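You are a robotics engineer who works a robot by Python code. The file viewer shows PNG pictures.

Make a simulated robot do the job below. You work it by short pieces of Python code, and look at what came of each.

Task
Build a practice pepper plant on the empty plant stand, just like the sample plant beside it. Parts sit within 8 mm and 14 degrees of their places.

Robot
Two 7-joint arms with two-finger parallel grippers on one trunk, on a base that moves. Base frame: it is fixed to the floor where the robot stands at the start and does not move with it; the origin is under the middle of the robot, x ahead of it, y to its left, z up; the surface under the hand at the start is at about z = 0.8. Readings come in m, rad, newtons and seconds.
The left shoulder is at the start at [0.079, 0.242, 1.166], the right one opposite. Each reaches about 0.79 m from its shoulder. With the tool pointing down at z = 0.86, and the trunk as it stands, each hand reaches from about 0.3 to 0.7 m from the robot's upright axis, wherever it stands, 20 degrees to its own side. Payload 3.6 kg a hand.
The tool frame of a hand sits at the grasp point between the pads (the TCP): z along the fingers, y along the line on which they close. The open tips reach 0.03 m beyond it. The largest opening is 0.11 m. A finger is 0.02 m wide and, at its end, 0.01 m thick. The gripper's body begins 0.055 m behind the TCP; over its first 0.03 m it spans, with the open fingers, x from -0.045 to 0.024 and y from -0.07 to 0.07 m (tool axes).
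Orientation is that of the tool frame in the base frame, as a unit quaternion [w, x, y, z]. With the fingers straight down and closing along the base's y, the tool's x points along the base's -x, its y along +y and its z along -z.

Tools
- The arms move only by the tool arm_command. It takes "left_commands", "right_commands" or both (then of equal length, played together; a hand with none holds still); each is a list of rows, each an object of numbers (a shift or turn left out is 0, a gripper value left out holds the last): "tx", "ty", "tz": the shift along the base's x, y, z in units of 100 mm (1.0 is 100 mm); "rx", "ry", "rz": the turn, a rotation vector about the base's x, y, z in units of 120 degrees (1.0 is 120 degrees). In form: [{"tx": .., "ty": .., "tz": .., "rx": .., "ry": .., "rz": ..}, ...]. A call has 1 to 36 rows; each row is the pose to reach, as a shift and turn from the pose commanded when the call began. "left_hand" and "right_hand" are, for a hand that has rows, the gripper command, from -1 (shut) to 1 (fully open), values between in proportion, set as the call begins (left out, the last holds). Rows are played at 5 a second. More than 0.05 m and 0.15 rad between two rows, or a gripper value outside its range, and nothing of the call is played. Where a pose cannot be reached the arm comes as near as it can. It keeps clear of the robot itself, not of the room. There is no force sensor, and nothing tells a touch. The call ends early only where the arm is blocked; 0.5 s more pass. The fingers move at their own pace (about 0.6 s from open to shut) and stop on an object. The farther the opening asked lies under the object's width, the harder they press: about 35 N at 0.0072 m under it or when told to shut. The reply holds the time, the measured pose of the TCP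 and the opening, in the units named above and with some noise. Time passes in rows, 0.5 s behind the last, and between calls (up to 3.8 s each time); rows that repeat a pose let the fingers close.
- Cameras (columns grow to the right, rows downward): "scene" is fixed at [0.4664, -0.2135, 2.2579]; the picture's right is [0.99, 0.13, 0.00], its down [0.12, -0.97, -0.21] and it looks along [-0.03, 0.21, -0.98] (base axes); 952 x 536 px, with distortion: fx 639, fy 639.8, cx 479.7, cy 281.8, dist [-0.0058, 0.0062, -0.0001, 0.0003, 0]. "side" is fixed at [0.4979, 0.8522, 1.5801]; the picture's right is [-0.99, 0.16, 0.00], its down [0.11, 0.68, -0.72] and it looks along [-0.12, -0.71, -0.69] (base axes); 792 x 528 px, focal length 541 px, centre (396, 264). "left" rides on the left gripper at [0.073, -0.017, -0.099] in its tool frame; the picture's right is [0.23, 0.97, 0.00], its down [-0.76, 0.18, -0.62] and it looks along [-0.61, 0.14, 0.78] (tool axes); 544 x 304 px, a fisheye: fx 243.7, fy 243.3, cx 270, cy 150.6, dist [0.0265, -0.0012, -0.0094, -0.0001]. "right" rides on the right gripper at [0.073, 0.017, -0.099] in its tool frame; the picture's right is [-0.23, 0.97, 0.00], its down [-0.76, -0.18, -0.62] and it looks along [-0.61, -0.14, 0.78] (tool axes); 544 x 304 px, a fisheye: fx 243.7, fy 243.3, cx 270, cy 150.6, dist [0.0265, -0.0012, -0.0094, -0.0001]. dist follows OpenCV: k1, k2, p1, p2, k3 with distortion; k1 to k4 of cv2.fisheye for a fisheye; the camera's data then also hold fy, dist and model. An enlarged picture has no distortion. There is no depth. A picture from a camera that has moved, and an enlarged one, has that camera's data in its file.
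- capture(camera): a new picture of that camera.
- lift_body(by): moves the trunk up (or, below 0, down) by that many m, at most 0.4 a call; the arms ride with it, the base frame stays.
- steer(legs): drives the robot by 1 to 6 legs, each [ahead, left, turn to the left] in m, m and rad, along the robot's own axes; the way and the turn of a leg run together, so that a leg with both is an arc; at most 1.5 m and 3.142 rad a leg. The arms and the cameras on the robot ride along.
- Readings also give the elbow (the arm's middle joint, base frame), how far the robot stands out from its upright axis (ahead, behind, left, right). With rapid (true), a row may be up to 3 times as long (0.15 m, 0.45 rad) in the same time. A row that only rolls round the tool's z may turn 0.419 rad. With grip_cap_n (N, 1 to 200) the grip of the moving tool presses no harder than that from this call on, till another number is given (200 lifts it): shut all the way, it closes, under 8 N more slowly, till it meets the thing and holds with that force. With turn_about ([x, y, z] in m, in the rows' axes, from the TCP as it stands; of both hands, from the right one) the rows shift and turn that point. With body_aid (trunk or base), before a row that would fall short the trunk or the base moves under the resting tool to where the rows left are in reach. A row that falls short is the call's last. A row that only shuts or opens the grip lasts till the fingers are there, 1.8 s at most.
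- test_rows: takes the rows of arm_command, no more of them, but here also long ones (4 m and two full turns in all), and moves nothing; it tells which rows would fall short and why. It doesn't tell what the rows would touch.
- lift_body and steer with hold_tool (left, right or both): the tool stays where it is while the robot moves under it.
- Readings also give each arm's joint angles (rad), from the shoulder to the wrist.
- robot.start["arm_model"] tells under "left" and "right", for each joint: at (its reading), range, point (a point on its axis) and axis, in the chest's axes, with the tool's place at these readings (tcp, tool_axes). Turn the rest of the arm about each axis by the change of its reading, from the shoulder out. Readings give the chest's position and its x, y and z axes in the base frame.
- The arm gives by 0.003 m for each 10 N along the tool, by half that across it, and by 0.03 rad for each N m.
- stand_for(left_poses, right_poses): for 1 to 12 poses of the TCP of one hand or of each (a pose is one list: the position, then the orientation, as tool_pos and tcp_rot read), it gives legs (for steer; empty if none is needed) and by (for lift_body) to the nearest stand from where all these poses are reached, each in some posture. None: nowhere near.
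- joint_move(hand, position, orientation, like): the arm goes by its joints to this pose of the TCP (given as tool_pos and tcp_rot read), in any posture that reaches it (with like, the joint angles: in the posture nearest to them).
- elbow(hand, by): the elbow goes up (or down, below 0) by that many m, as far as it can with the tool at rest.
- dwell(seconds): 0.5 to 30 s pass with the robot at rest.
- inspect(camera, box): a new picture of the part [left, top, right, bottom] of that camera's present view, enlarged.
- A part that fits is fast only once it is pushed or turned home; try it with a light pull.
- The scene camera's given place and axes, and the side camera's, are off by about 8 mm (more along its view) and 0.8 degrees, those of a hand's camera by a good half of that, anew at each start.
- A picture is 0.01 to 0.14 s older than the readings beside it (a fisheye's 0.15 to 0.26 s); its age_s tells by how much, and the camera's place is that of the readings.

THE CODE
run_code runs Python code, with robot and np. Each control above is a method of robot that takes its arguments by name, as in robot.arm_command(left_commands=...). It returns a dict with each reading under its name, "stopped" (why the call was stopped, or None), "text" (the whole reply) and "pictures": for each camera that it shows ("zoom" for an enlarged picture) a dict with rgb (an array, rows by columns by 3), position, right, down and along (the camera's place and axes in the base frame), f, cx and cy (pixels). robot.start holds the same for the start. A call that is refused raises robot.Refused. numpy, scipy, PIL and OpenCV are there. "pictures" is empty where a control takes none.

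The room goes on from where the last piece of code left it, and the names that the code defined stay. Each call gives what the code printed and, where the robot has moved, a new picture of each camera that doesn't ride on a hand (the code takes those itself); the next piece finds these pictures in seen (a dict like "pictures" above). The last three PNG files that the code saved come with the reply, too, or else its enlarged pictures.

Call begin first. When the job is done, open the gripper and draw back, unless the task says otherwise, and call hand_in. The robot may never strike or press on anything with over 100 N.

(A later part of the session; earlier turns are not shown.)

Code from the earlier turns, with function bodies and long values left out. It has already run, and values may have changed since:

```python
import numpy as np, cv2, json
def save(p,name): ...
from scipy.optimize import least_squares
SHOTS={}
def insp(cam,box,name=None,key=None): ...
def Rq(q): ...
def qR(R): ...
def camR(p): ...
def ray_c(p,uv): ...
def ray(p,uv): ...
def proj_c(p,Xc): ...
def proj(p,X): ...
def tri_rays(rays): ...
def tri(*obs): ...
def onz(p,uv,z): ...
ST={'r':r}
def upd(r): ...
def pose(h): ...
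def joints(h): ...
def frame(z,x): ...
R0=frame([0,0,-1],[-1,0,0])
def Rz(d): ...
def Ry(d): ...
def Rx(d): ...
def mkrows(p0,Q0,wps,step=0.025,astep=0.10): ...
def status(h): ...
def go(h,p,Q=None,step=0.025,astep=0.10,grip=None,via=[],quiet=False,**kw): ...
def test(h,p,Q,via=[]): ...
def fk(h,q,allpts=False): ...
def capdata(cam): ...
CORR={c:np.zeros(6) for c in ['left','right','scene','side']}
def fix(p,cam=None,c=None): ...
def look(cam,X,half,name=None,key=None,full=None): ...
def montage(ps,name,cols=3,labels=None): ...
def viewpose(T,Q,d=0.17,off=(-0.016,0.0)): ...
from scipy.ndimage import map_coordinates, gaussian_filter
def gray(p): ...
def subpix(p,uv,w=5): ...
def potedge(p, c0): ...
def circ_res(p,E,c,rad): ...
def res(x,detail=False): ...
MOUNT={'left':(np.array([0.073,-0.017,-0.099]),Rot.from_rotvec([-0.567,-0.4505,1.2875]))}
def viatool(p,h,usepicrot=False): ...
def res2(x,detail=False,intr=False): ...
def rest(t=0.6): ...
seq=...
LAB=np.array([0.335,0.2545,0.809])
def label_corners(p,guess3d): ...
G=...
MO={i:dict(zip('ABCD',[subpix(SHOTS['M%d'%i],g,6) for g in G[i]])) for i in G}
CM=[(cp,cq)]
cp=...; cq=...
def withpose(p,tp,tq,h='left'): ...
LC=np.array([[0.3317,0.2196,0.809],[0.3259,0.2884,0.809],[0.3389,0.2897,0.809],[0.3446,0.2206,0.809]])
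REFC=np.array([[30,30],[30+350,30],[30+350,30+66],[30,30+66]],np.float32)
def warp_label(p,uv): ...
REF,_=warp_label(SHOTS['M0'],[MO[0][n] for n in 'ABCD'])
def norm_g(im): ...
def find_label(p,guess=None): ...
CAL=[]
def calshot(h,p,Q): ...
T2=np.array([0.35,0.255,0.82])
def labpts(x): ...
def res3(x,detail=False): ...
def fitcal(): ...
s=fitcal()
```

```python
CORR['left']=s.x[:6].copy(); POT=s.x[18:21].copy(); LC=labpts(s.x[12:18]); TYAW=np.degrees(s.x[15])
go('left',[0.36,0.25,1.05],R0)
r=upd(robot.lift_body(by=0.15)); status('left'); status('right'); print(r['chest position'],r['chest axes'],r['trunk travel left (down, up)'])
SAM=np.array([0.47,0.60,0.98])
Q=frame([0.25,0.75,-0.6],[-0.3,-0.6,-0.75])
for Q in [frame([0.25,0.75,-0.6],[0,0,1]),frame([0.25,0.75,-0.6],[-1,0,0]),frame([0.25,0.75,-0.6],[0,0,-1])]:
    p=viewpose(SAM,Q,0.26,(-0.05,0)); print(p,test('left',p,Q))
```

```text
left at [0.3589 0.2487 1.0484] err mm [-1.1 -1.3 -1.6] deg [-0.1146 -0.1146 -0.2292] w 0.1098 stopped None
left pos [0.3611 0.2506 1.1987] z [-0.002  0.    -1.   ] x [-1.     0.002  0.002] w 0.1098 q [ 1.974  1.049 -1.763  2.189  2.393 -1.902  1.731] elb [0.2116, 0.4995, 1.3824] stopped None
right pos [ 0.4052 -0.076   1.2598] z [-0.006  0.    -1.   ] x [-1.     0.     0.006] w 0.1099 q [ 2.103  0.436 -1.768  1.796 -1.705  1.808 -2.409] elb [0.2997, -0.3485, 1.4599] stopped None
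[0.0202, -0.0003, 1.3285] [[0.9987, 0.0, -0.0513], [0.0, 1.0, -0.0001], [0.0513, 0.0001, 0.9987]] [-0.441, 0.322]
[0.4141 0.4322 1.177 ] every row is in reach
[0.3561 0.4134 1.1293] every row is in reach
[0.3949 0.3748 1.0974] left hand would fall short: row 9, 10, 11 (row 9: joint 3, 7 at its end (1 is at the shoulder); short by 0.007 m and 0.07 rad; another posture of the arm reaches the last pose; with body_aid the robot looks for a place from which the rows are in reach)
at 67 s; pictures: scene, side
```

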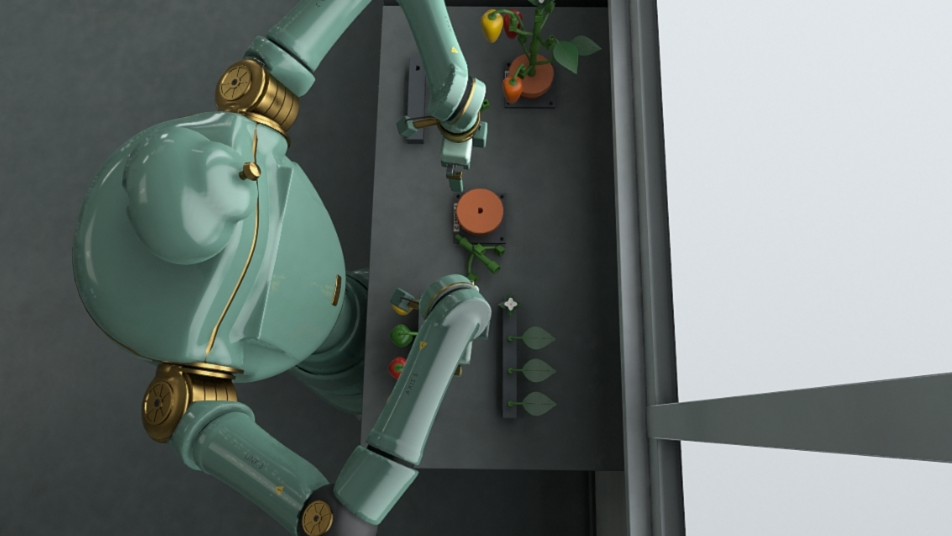

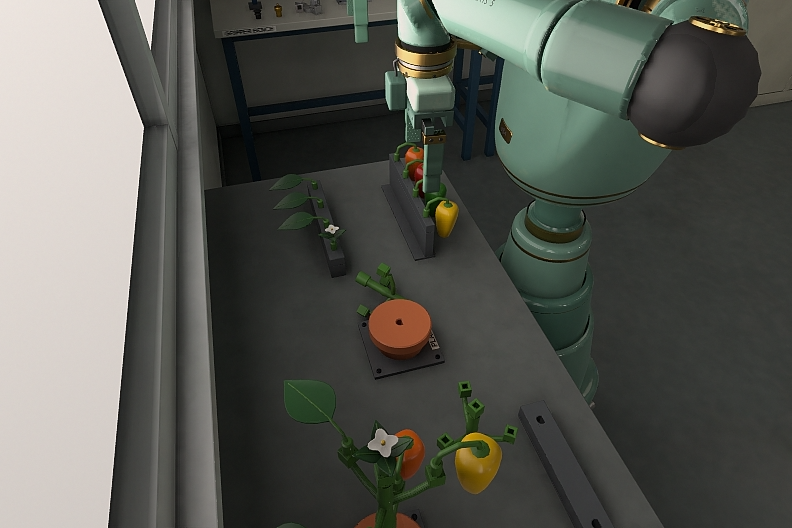

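```python
Q=frame([0.25,0.75,-0.6],[-1,0,0]); p=viewpose(SAM,Q,0.26,(-0.05,0))
go('left',p,Q); rest(0.8); status('left')
f=capdata('left'); save(f,'a.png')
look('left',SAM,0.2,'b.png','S0',f)
look('left',[0.47,0.6,0.92],0.1,None,'S0a',f);look('left',[0.47,0.6,1.07],0.1,None,'S0b',f); look('left',[0.33,0.475,0.87],0.08,None,'U0',f)
montage([SHOTS[k] for k in['S0a','S0b','U0']],'c.png')
```

```text
left at [0.3534 0.4153 1.1283] err mm [-2.7192  1.9443 -1.0154] deg [ 0.0561 -0.1164 -0.4284] w 0.1098 stopped None
left pos [0.3542 0.4149 1.13  ] z [ 0.2563  0.7538 -0.605 ] x [-0.9666  0.2014 -0.1585] w 0.1098 q [ 1.939  1.117 -2.272  2.368  1.81  -2.513  2.119] elb [0.1936, 0.5131, 1.3581] stopped None
at 70 s; pictures: scene, side, a.png, b.png, c.png
```

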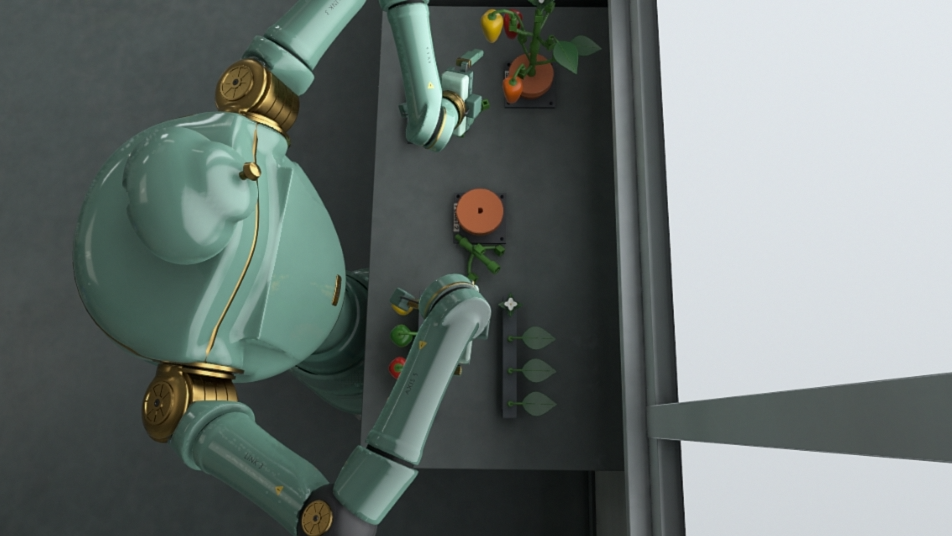

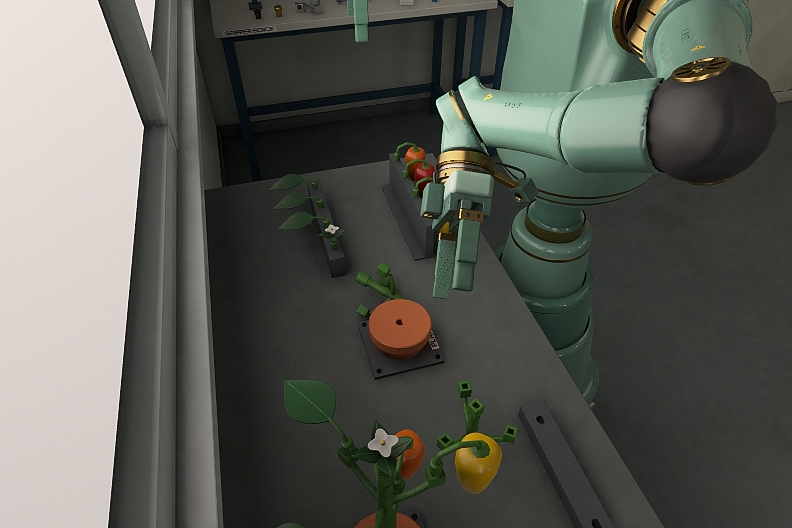

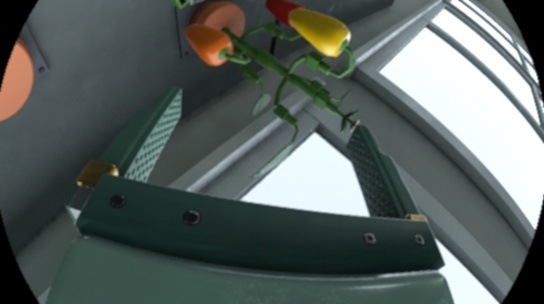

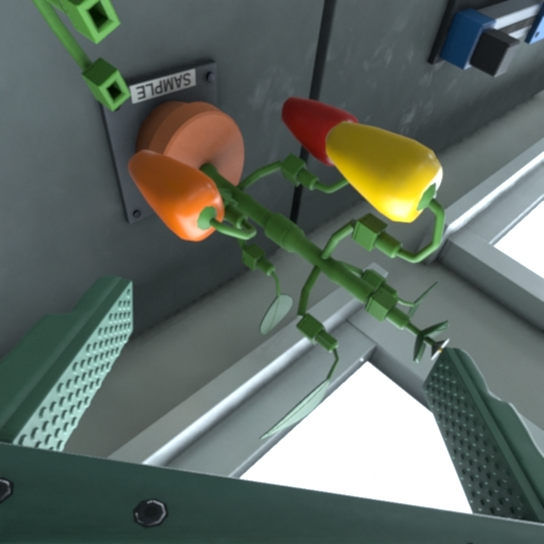

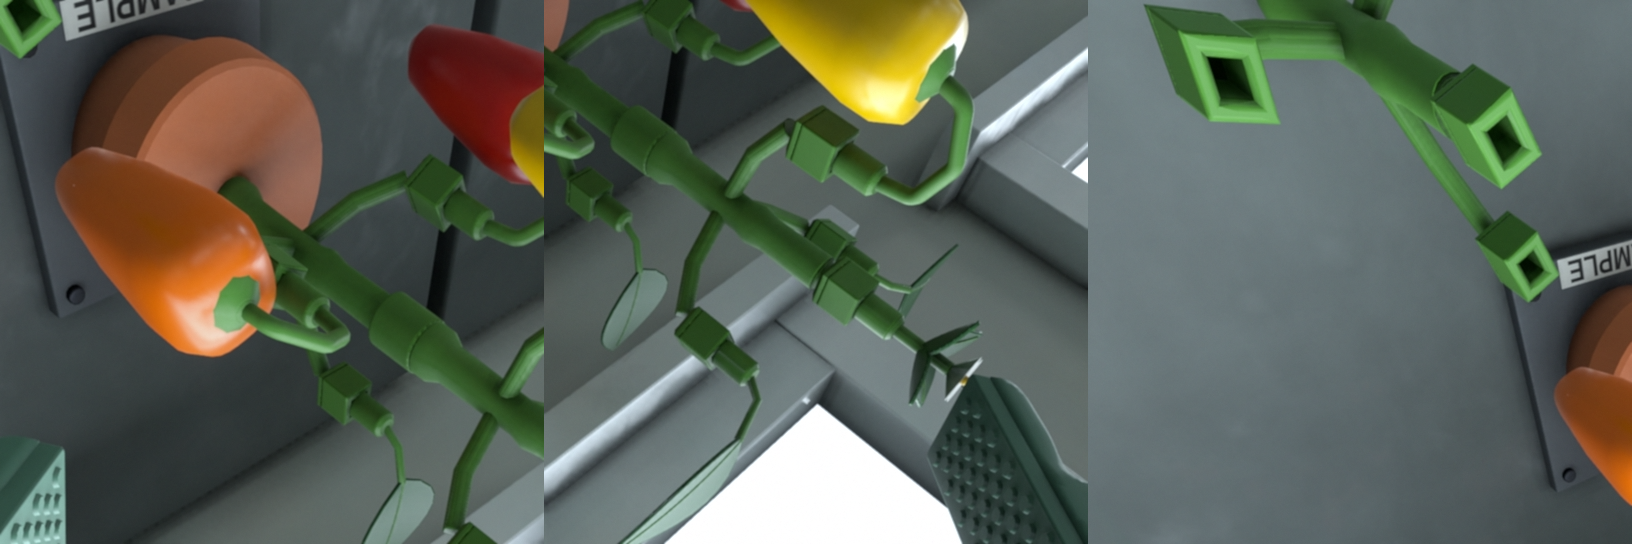

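```python
p=np.array([0.47,0.60,1.27]); via=[([0.36,0.43,1.25],R0)]
print(test('left',p,R0,via))
go('left',p,R0,via=via); rest(0.8); status('left')
f=capdata('left')
look('left',SAM,0.16,'a.png','S1',f)
for k,X in zip('abcd',[[0.42,0.55,0.98],[0.40,0.65,1.0],[0.54,0.56,1.02],[0.5,0.67,1.05]]): look('left',X,0.07,None,'S1'+k,f)
montage([SHOTS['S1'+k] for k in 'abcd'],'b.png',2)
```

```text
every row is in reach
left at [0.4721 0.5991 1.2712] err mm [ 2.1 -0.9  1.2] deg [-0.2292  0.3438  0.    ] w 0.1098 stopped None
left pos [0.4704 0.5985 1.2702] z [-0.     0.002 -1.   ] x [-1.    -0.002 -0.   ] w 0.1098 q [ 1.99   1.044 -1.723  0.787  2.419 -2.297  0.571] elb [0.2076, 0.4985, 1.3896] stopped None
at 75 s; pictures: scene, side, a.png, b.png
```

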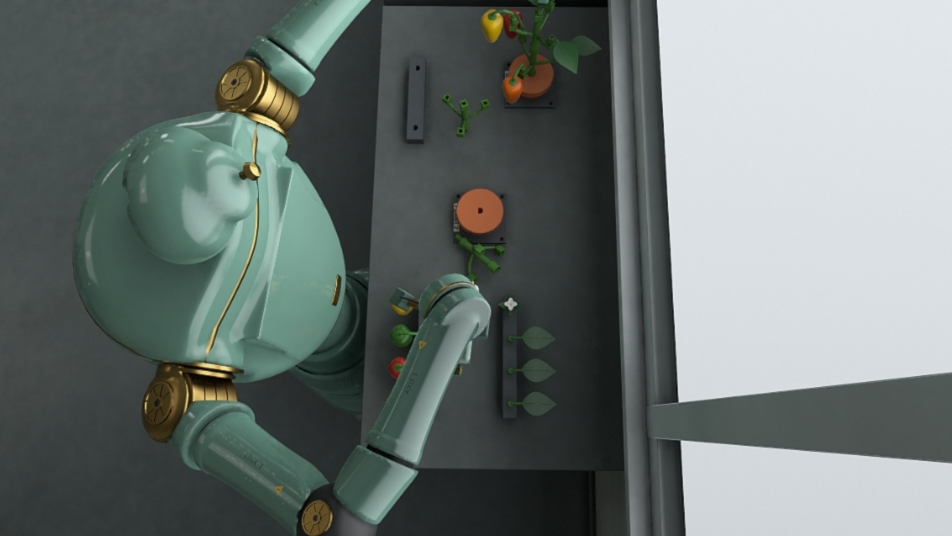

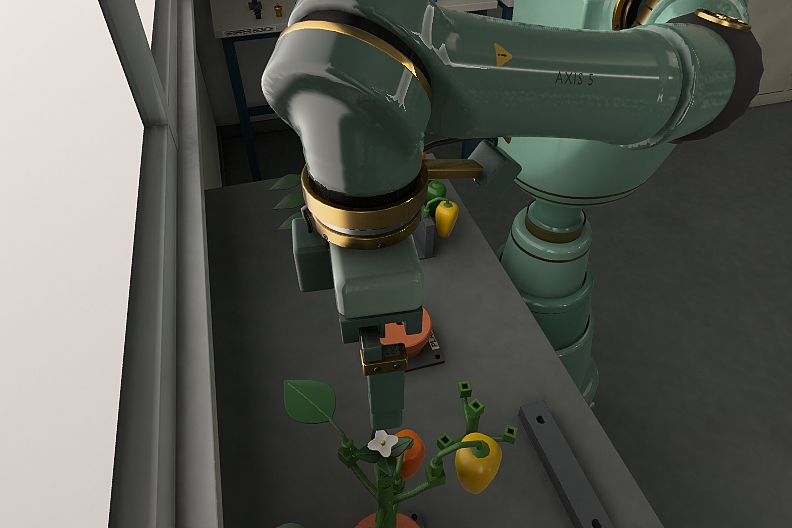

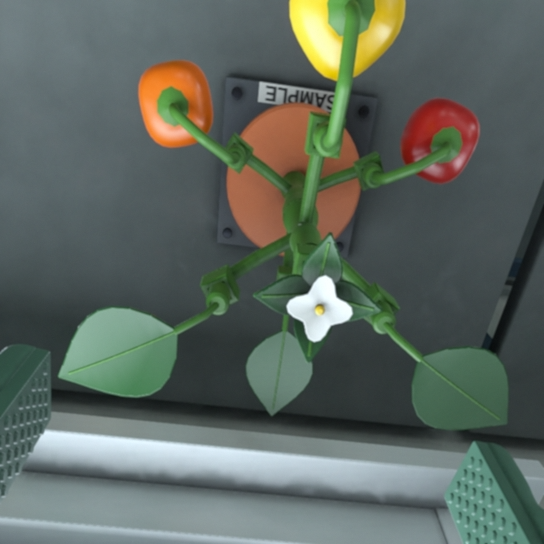

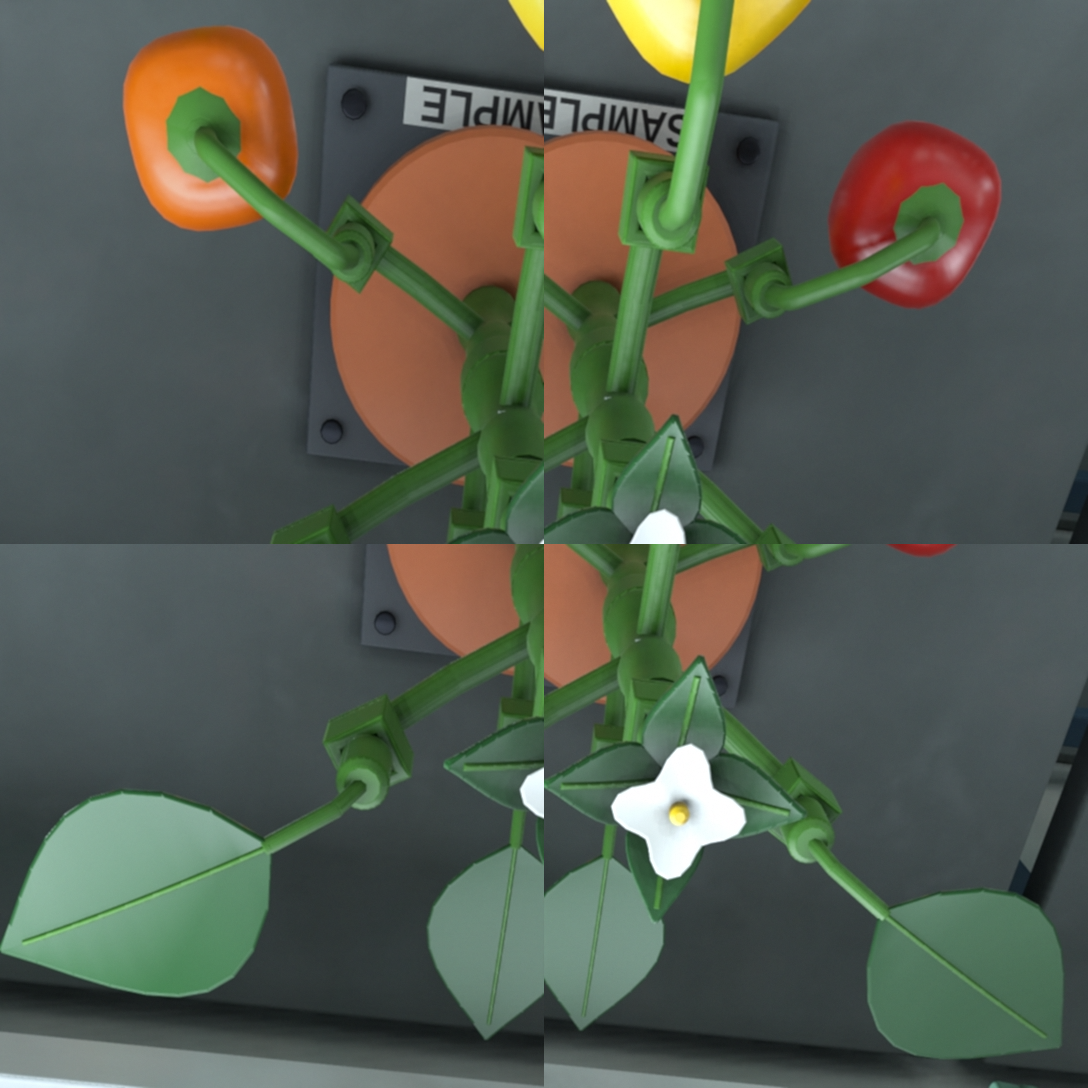

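```python
fs=capdata('scene')
look('scene',[0.33,0.475,0.87],0.1,None,'scU',fs); look('scene',[0.385,0.2,0.83],0.13,None,'scL',fs); look('scene',[0.47,0.6,0.9],0.13,None,'scS',fs)
montage([SHOTS[k] for k in ['scU','scL','scS']],'a.png',2)
p=np.array([0.40,0.49,1.22])
go('left',p,R0,via=[([0.40,0.49,1.27],R0)]); rest(0.8); status('left')
f=capdata('left')
look('left',SAM,0.16,None,'S2',f); look('left',[0.33,0.475,0.87],0.08,None,'U2',f); look('left',[0.41,0.6,0.81],0.08,None,'S2l',f)
montage([SHOTS[k] for k in ['S2','U2','S2l']],'b.png',3)
```

```text
left at [0.3996 0.4906 1.2199] err mm [-0.4  0.6 -0.1] deg [0.1146 0.     0.1146] w 0.1098 stopped None
left pos [0.4009 0.4918 1.2204] z [-0.     0.002 -1.   ] x [-1.    -0.002 -0.   ] w 0.1098 q [ 2.033  1.377 -1.789  1.665  2.429 -2.18   1.052] elb [0.1219, 0.543, 1.3578] stopped None
at 78 s; pictures: scene, side, a.png, b.png
```

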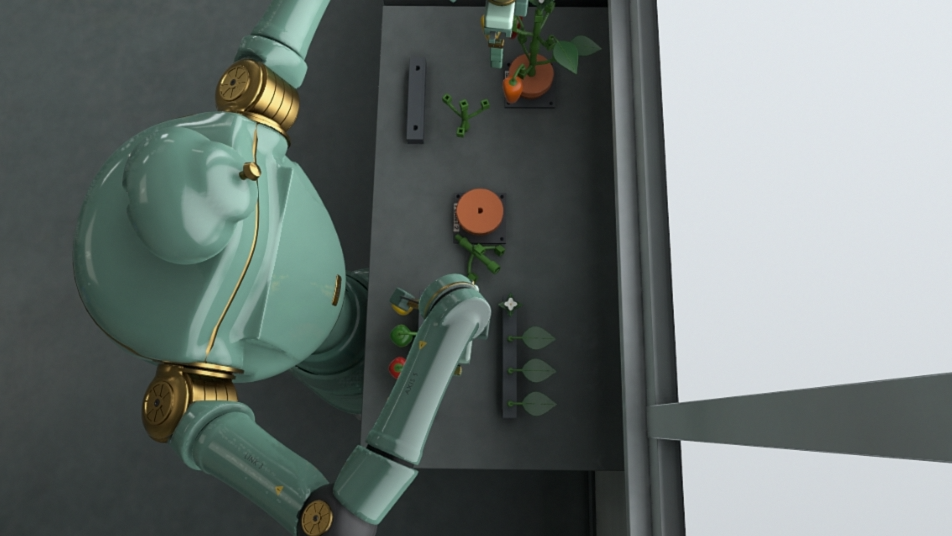

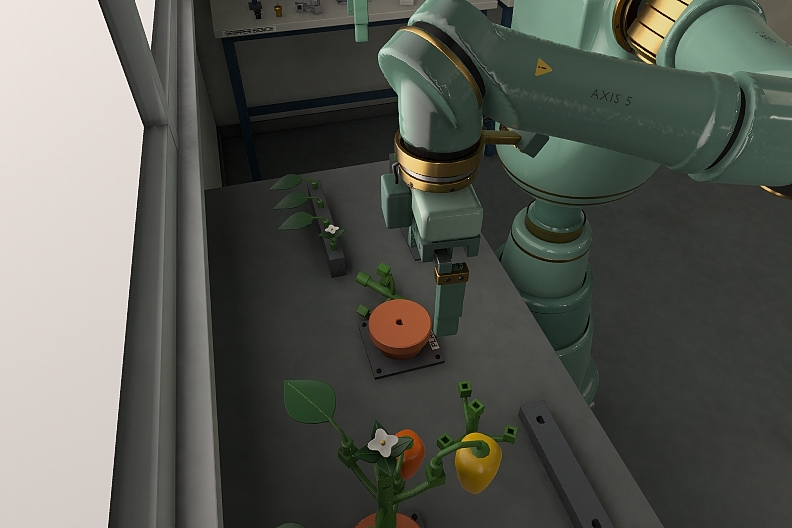

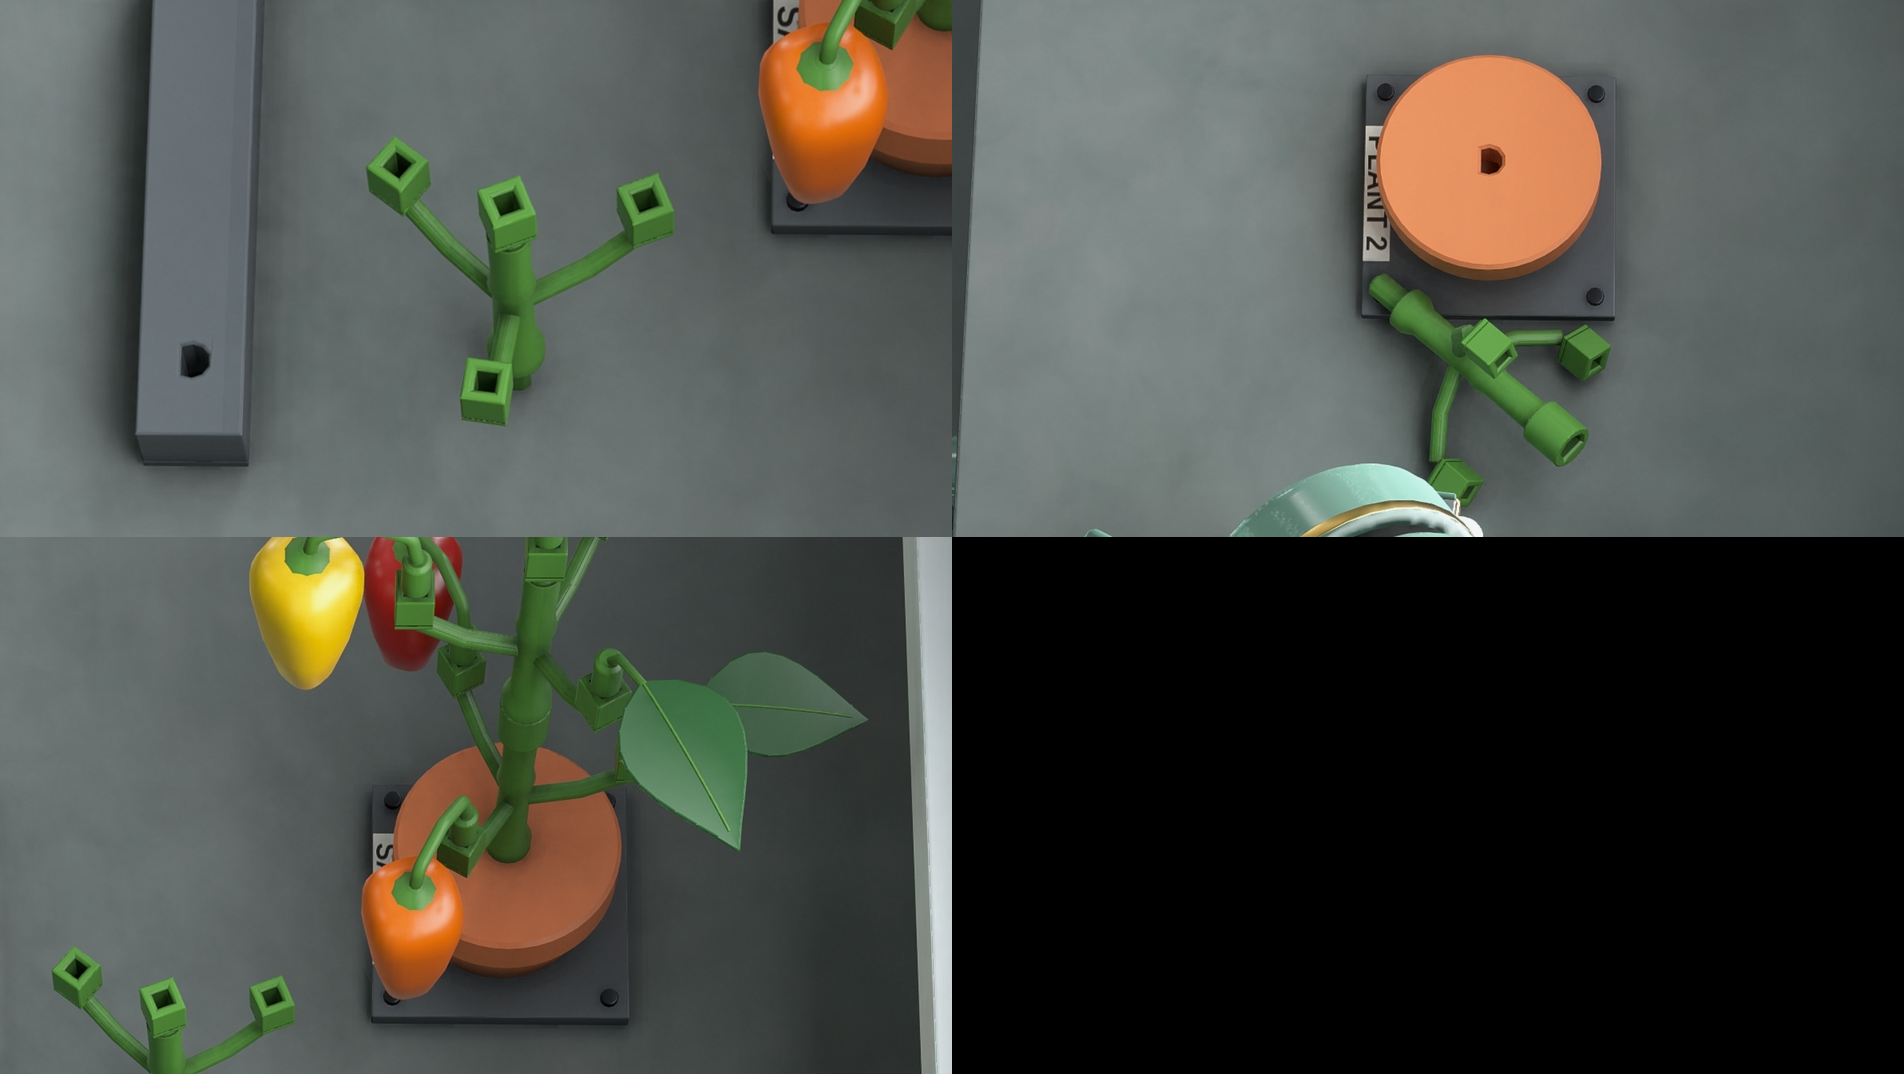

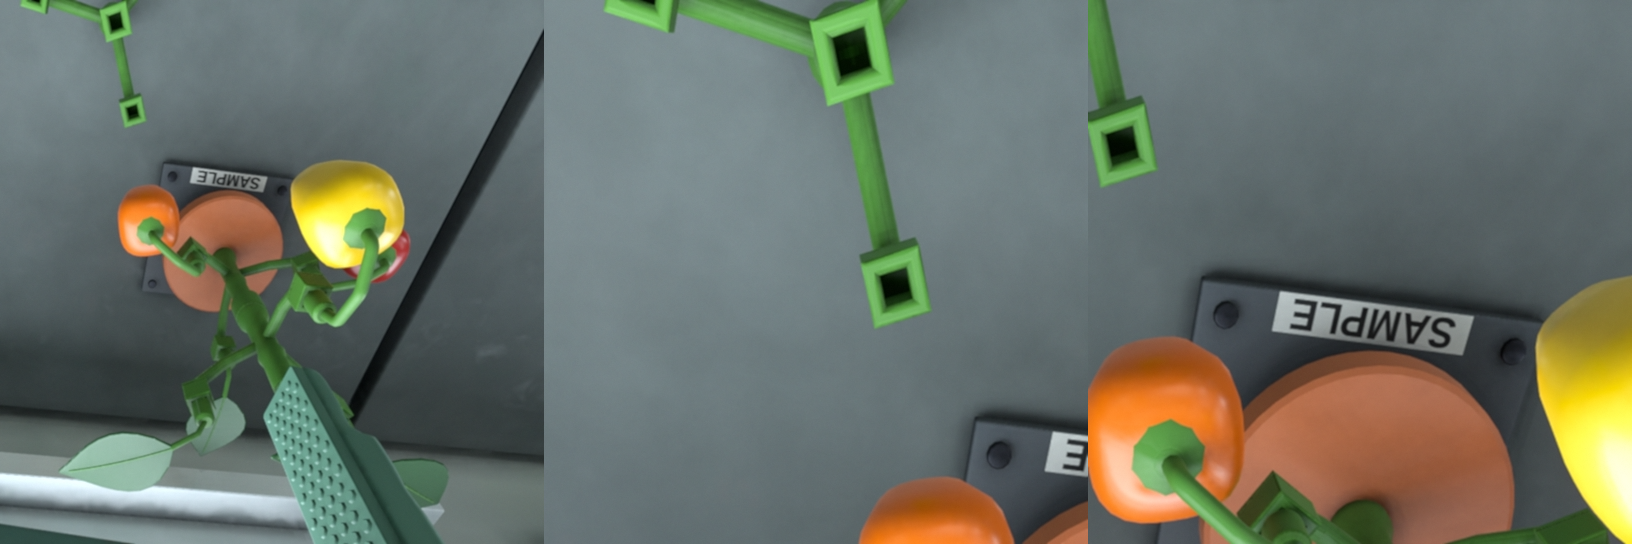

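```python
U=np.array([0.325,0.485,0.89])
for k,Q,d in [('U3',Rx(15)*R0,0.2),('U4',Rx(35)*Ry(5)*R0,0.17)]:
    p=viewpose(U,Q,d,(-0.02,0)); t=test('left',p,Q); print(p,t)
    if 'every' in t:
        go('left',p,Q); rest(0.8); status('left'); look('left',U,0.075,None,k)
look('side',U,0.07,'b.png','sdU')
montage([SHOTS[k] for k in ['U3','U4'] if k in SHOTS],'a.png',3)
```

```text
[0.305  0.4332 1.0832] every row is in reach
left at [0.3033 0.4317 1.0837] err mm [-1.7    -1.5362  0.5148] deg [-0.2952  0.1584 -0.3258] w 0.1098 stopped None
left pos [0.3032 0.4318 1.0837] z [-0.0012  0.2538 -0.9672] x [-1.      0.0057  0.0028] w 0.1098 q [ 1.751  1.541 -1.932  2.269  1.847 -1.904  1.365] elb [0.0768, 0.5538, 1.3217] stopped None
[0.3199 0.3869 1.0302] every row is in reach
left at [0.3206 0.388  1.0304] err mm [0.7074 1.1368 0.2462] deg [ 0.5468 -0.4814  0.1702] w 0.1098 stopped None
left pos [0.3224 0.3872 1.0299] z [-0.0821  0.5758 -0.8135] x [-0.9966 -0.0535  0.0627] w 0.1098 q [ 1.625  1.07  -2.103  2.164  1.854 -2.162  1.972] elb [0.2082, 0.505, 1.3154] stopped None
at 84 s; pictures: scene, side, b.png, a.png
```

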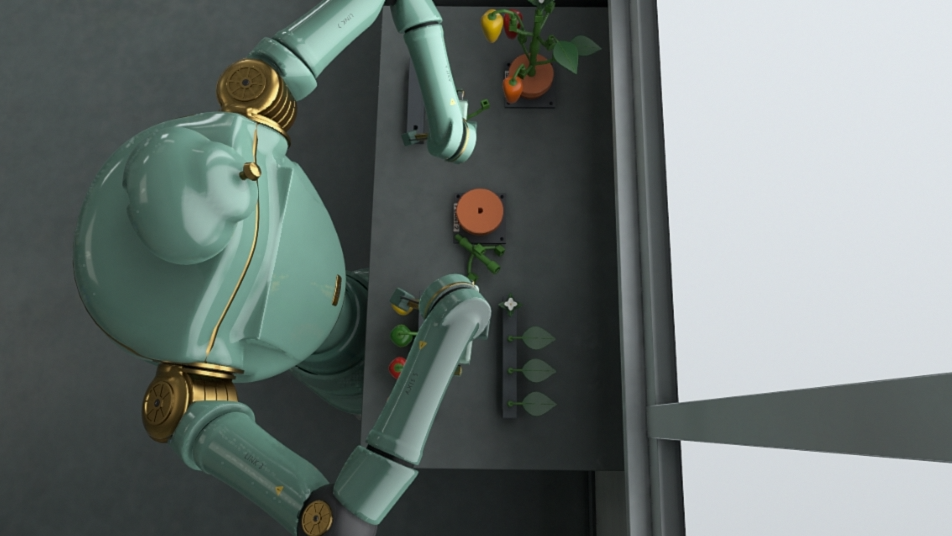

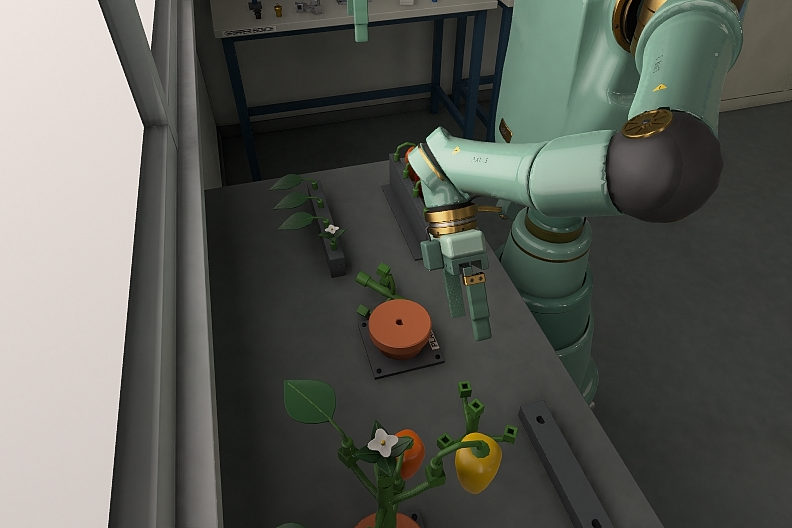

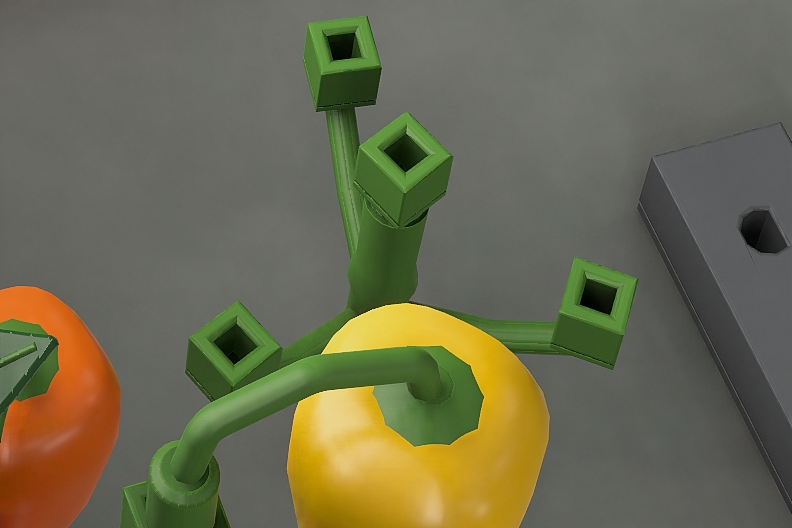

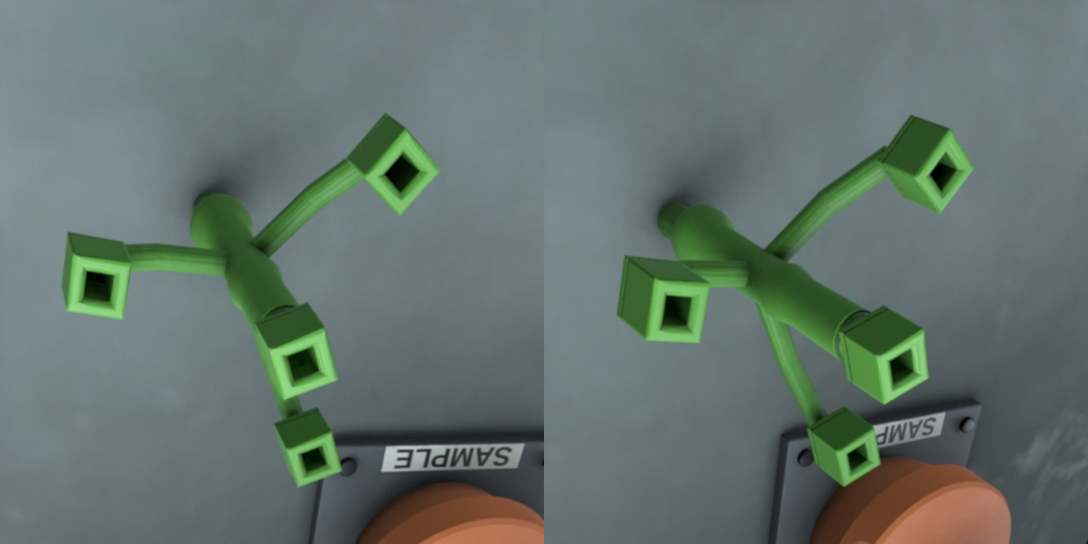

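```python
LS=np.array([0.385,0.175,0.84])
go('left',[0.34,0.33,1.08],R0)
look('side',[0.39,0.22,0.83],0.1,None,'sdL')
for k,Q,d in [('W0',R0,0.17),('W1',Rx(-25)*Rz(-45)*R0,0.17),('W2',Ry(25)*Rz(-45)*R0,0.17),('W3',Rx(25)*Rz(-10)*R0,0.17),('W4',Ry(-20)*Rz(-20)*R0,0.19)]:
    p=viewpose(LS,Q,d,(-0.02,0)); t=test('left',p,Q); print(p,t)
    if 'every' in t:
        go('left',p,Q); rest(0.8); status('left'); look('left',LS,0.085,None,k)
montage([SHOTS[k] for k in ['W0','W1','W2','W3','W4'] if k in SHOTS],'a.png',3); save(SHOTS['sdL'],'b.png')
```

```text
left at [0.34   0.3289 1.0801] err mm [ 0.  -1.1  0.1] deg [-0.3438  0.1146 -0.3438] w 0.1098 stopped None
[0.365 0.175 1.01 ] every row is in reach
left at [0.3653 0.1758 1.0092] err mm [ 0.3  0.8 -0.8] deg [ 0.      0.2292 -0.2292] w 0.1098 stopped None
left pos [0.3656 0.1756 1.0094] z [-0.002  0.    -1.   ] x [-1.     0.004  0.002] w 0.1098 q [ 1.506  0.764 -1.873  2.073  1.754 -1.525  1.803] elb [0.279, 0.4379, 1.2867] stopped None
[0.3709 0.2597 0.9881] every row is in reach
left at [0.3683 0.26   0.9874] err mm [-2.5579  0.3378 -0.6956] deg [ 0.2776 -0.169   0.4113] w 0.1098 stopped None
left pos [0.3682 0.26   0.9875] z [ 0.0086 -0.4174 -0.9087] x [-0.7117  0.6358 -0.2988] w 0.1098 q [ 1.253  1.192 -1.686  1.969  1.888 -1.056  0.175] elb [0.1709, 0.5203, 1.2729] stopped None
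[0.444  0.1891 1.    ] every row is in reach
left at [0.4427 0.1885 1.0006] err mm [-1.328  -0.6421  0.551 ] deg [-0.3498  0.3005  0.2533] w 0.1098 stopped None
left pos [0.4429 0.188  1.0005] z [-0.4257 -0.0082 -0.9048] x [-0.6431  0.7062  0.2962] w 0.1098 q [ 1.485  0.501 -1.862  1.304  2.44  -1.813  0.541] elb [0.3203, 0.368, 1.2792] stopped None
[0.3653 0.1063 0.9955] every row is in reach
left at [0.3684 0.108  0.9946] err mm [ 3.0962  1.6975 -0.9401] deg [0.3011 0.2139 0.052 ] w 0.1098 stopped None
left pos [0.3687 0.1085 0.9945] z [-0.0056  0.424  -0.9057] x [-0.9842  0.1578  0.08  ] w 0.1098 q [ 1.719  0.127 -2.225  1.768  2.054 -1.627  1.918] elb [0.3475, 0.2564, 1.3408] stopped None
[0.3024 0.1818 1.0121] every row is in reach
left at [0.3032 0.1788 1.0124] err mm [ 0.8443 -3.0404  0.2863] deg [-0.1679 -0.0879  0.0892] w 0.1098 stopped None
left pos [0.3017 0.179  1.0129] z [ 0.3435 -0.0022 -0.9392] x [-0.8831  0.3397 -0.3237] w 0.1098 q [ 1.623  0.756 -2.222  2.489  1.133 -1.553  2.061] elb [0.2827, 0.4409, 1.3122] stopped None
at 101 s; pictures: scene, side, a.png, b.png
```

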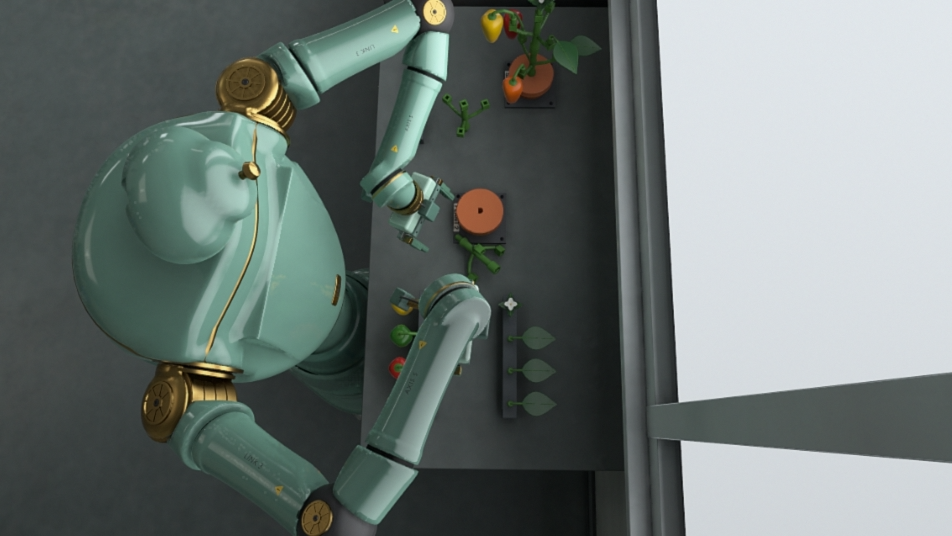

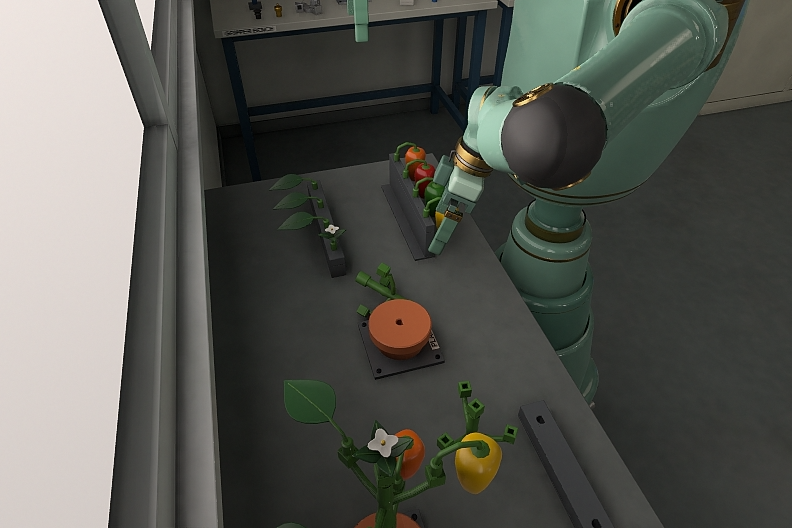

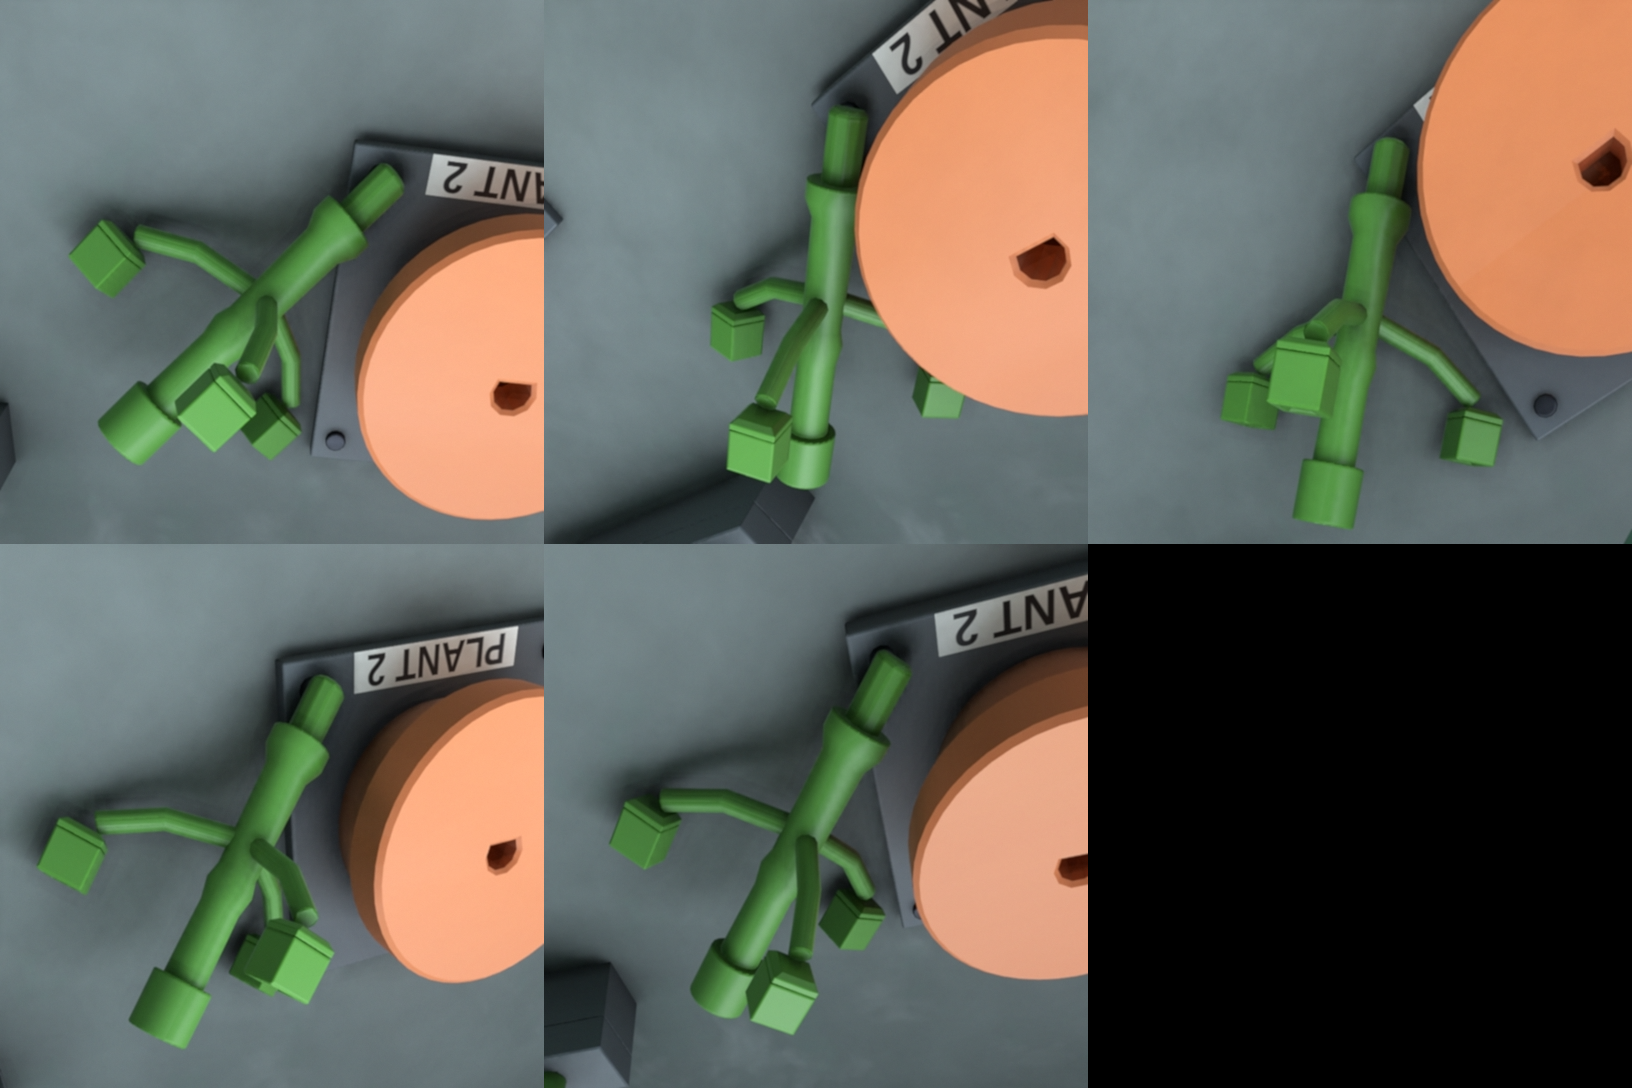

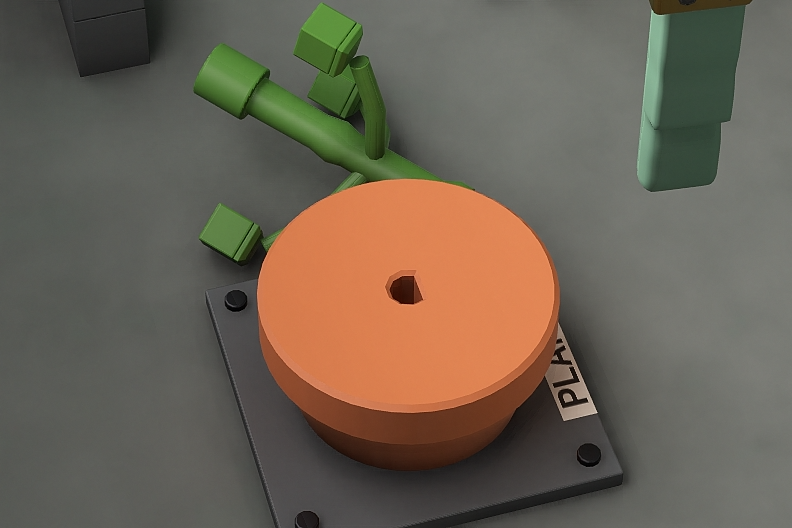

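```python
go('left',[0.33,0.42,1.18],R0,via=[([0.33,0.22,1.12],R0)]); status('left')
n0=len(CAL)
for Q,d in [(Rx(30)*R0,0.24),(Rx(35)*Rz(40)*R0,0.2),(Rx(20)*Rz(70)*R0,0.18),(Rx(35)*Rz(90)*R0,0.18),(Rx(25)*Ry(-20)*Rz(45)*R0,0.2),(Rx(25)*Rz(10)*R0,0.15),(Rx(30)*Rz(-40)*R0,0.18),(Rx(40)*Ry(10)*Rz(-20)*R0,0.2)]:
    calshot('right',viewpose(T2,Q,d,(-0.01,0)),Q)
montage([c['lab'] for c in CAL[n0:]],'a.png',4)
```

```text
left at [0.3298 0.4215 1.1802] err mm [-0.2  1.5  0.2] deg [ 0.1146  0.1146 -0.1146] w 0.1098 stopped None
left pos [0.3298 0.4215 1.1802] z [-0.002  0.002 -1.   ] x [-1.     0.002  0.002] w 0.1098 q [ 2.244  1.543 -2.058  2.117  2.356 -2.072  1.274] elb [0.074, 0.5511, 1.3401] stopped None
19 0.996 0.88 [0.3425, -0.2449, 1.2526] [ 1.389  0.098 -1.775  1.733 -2.185  1.019 -1.7  ]
20 0.995 0.97 [0.3405, -0.2437, 1.2435] [ 1.384  0.089 -1.943  1.66  -2.142  0.709 -2.29 ]
right at [0.3448 0.1836 0.9859] err mm [-1.7798 -1.0062 -0.0307] deg [-0.0401  0.1979  0.0285] w 0.1099 stopped None
21 0.997 0.77 [0.3313, -0.1381, 1.2941] [ 1.538 -0.241 -2.039  1.372 -1.824  0.892 -2.95 ]
right at [0.353  0.1432 0.9618] err mm [ 3.     -0.3647  0.0884] deg [-0.0018  0.0773  0.0244] w 0.1099 stopped None
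22 0.996 0.91 [0.3445, -0.2005, 1.289] [ 1.536 -0.054 -2.19   1.56  -1.932  0.41  -3.009]
23 0.993 1.0 [0.3281, -0.1538, 1.2476] [ 1.398 -0.208 -2.019  1.808 -2.852  1.333 -1.887]
24 0.995 0.87 [0.3079, -0.1715, 1.191] [ 1.175 -0.134 -1.742  1.356 -2.293  1.107 -2.04 ]
25 0.998 0.82 [0.2983, -0.2122, 1.1572] [ 1.045 -0.007 -1.536  1.511 -2.449  1.236 -1.288]
26 0.997 0.71 [0.298, -0.257, 1.1549] [ 1.021  0.143 -1.452  1.424 -1.997  1.08  -2.051]
at 127 s; pictures: scene, side
```

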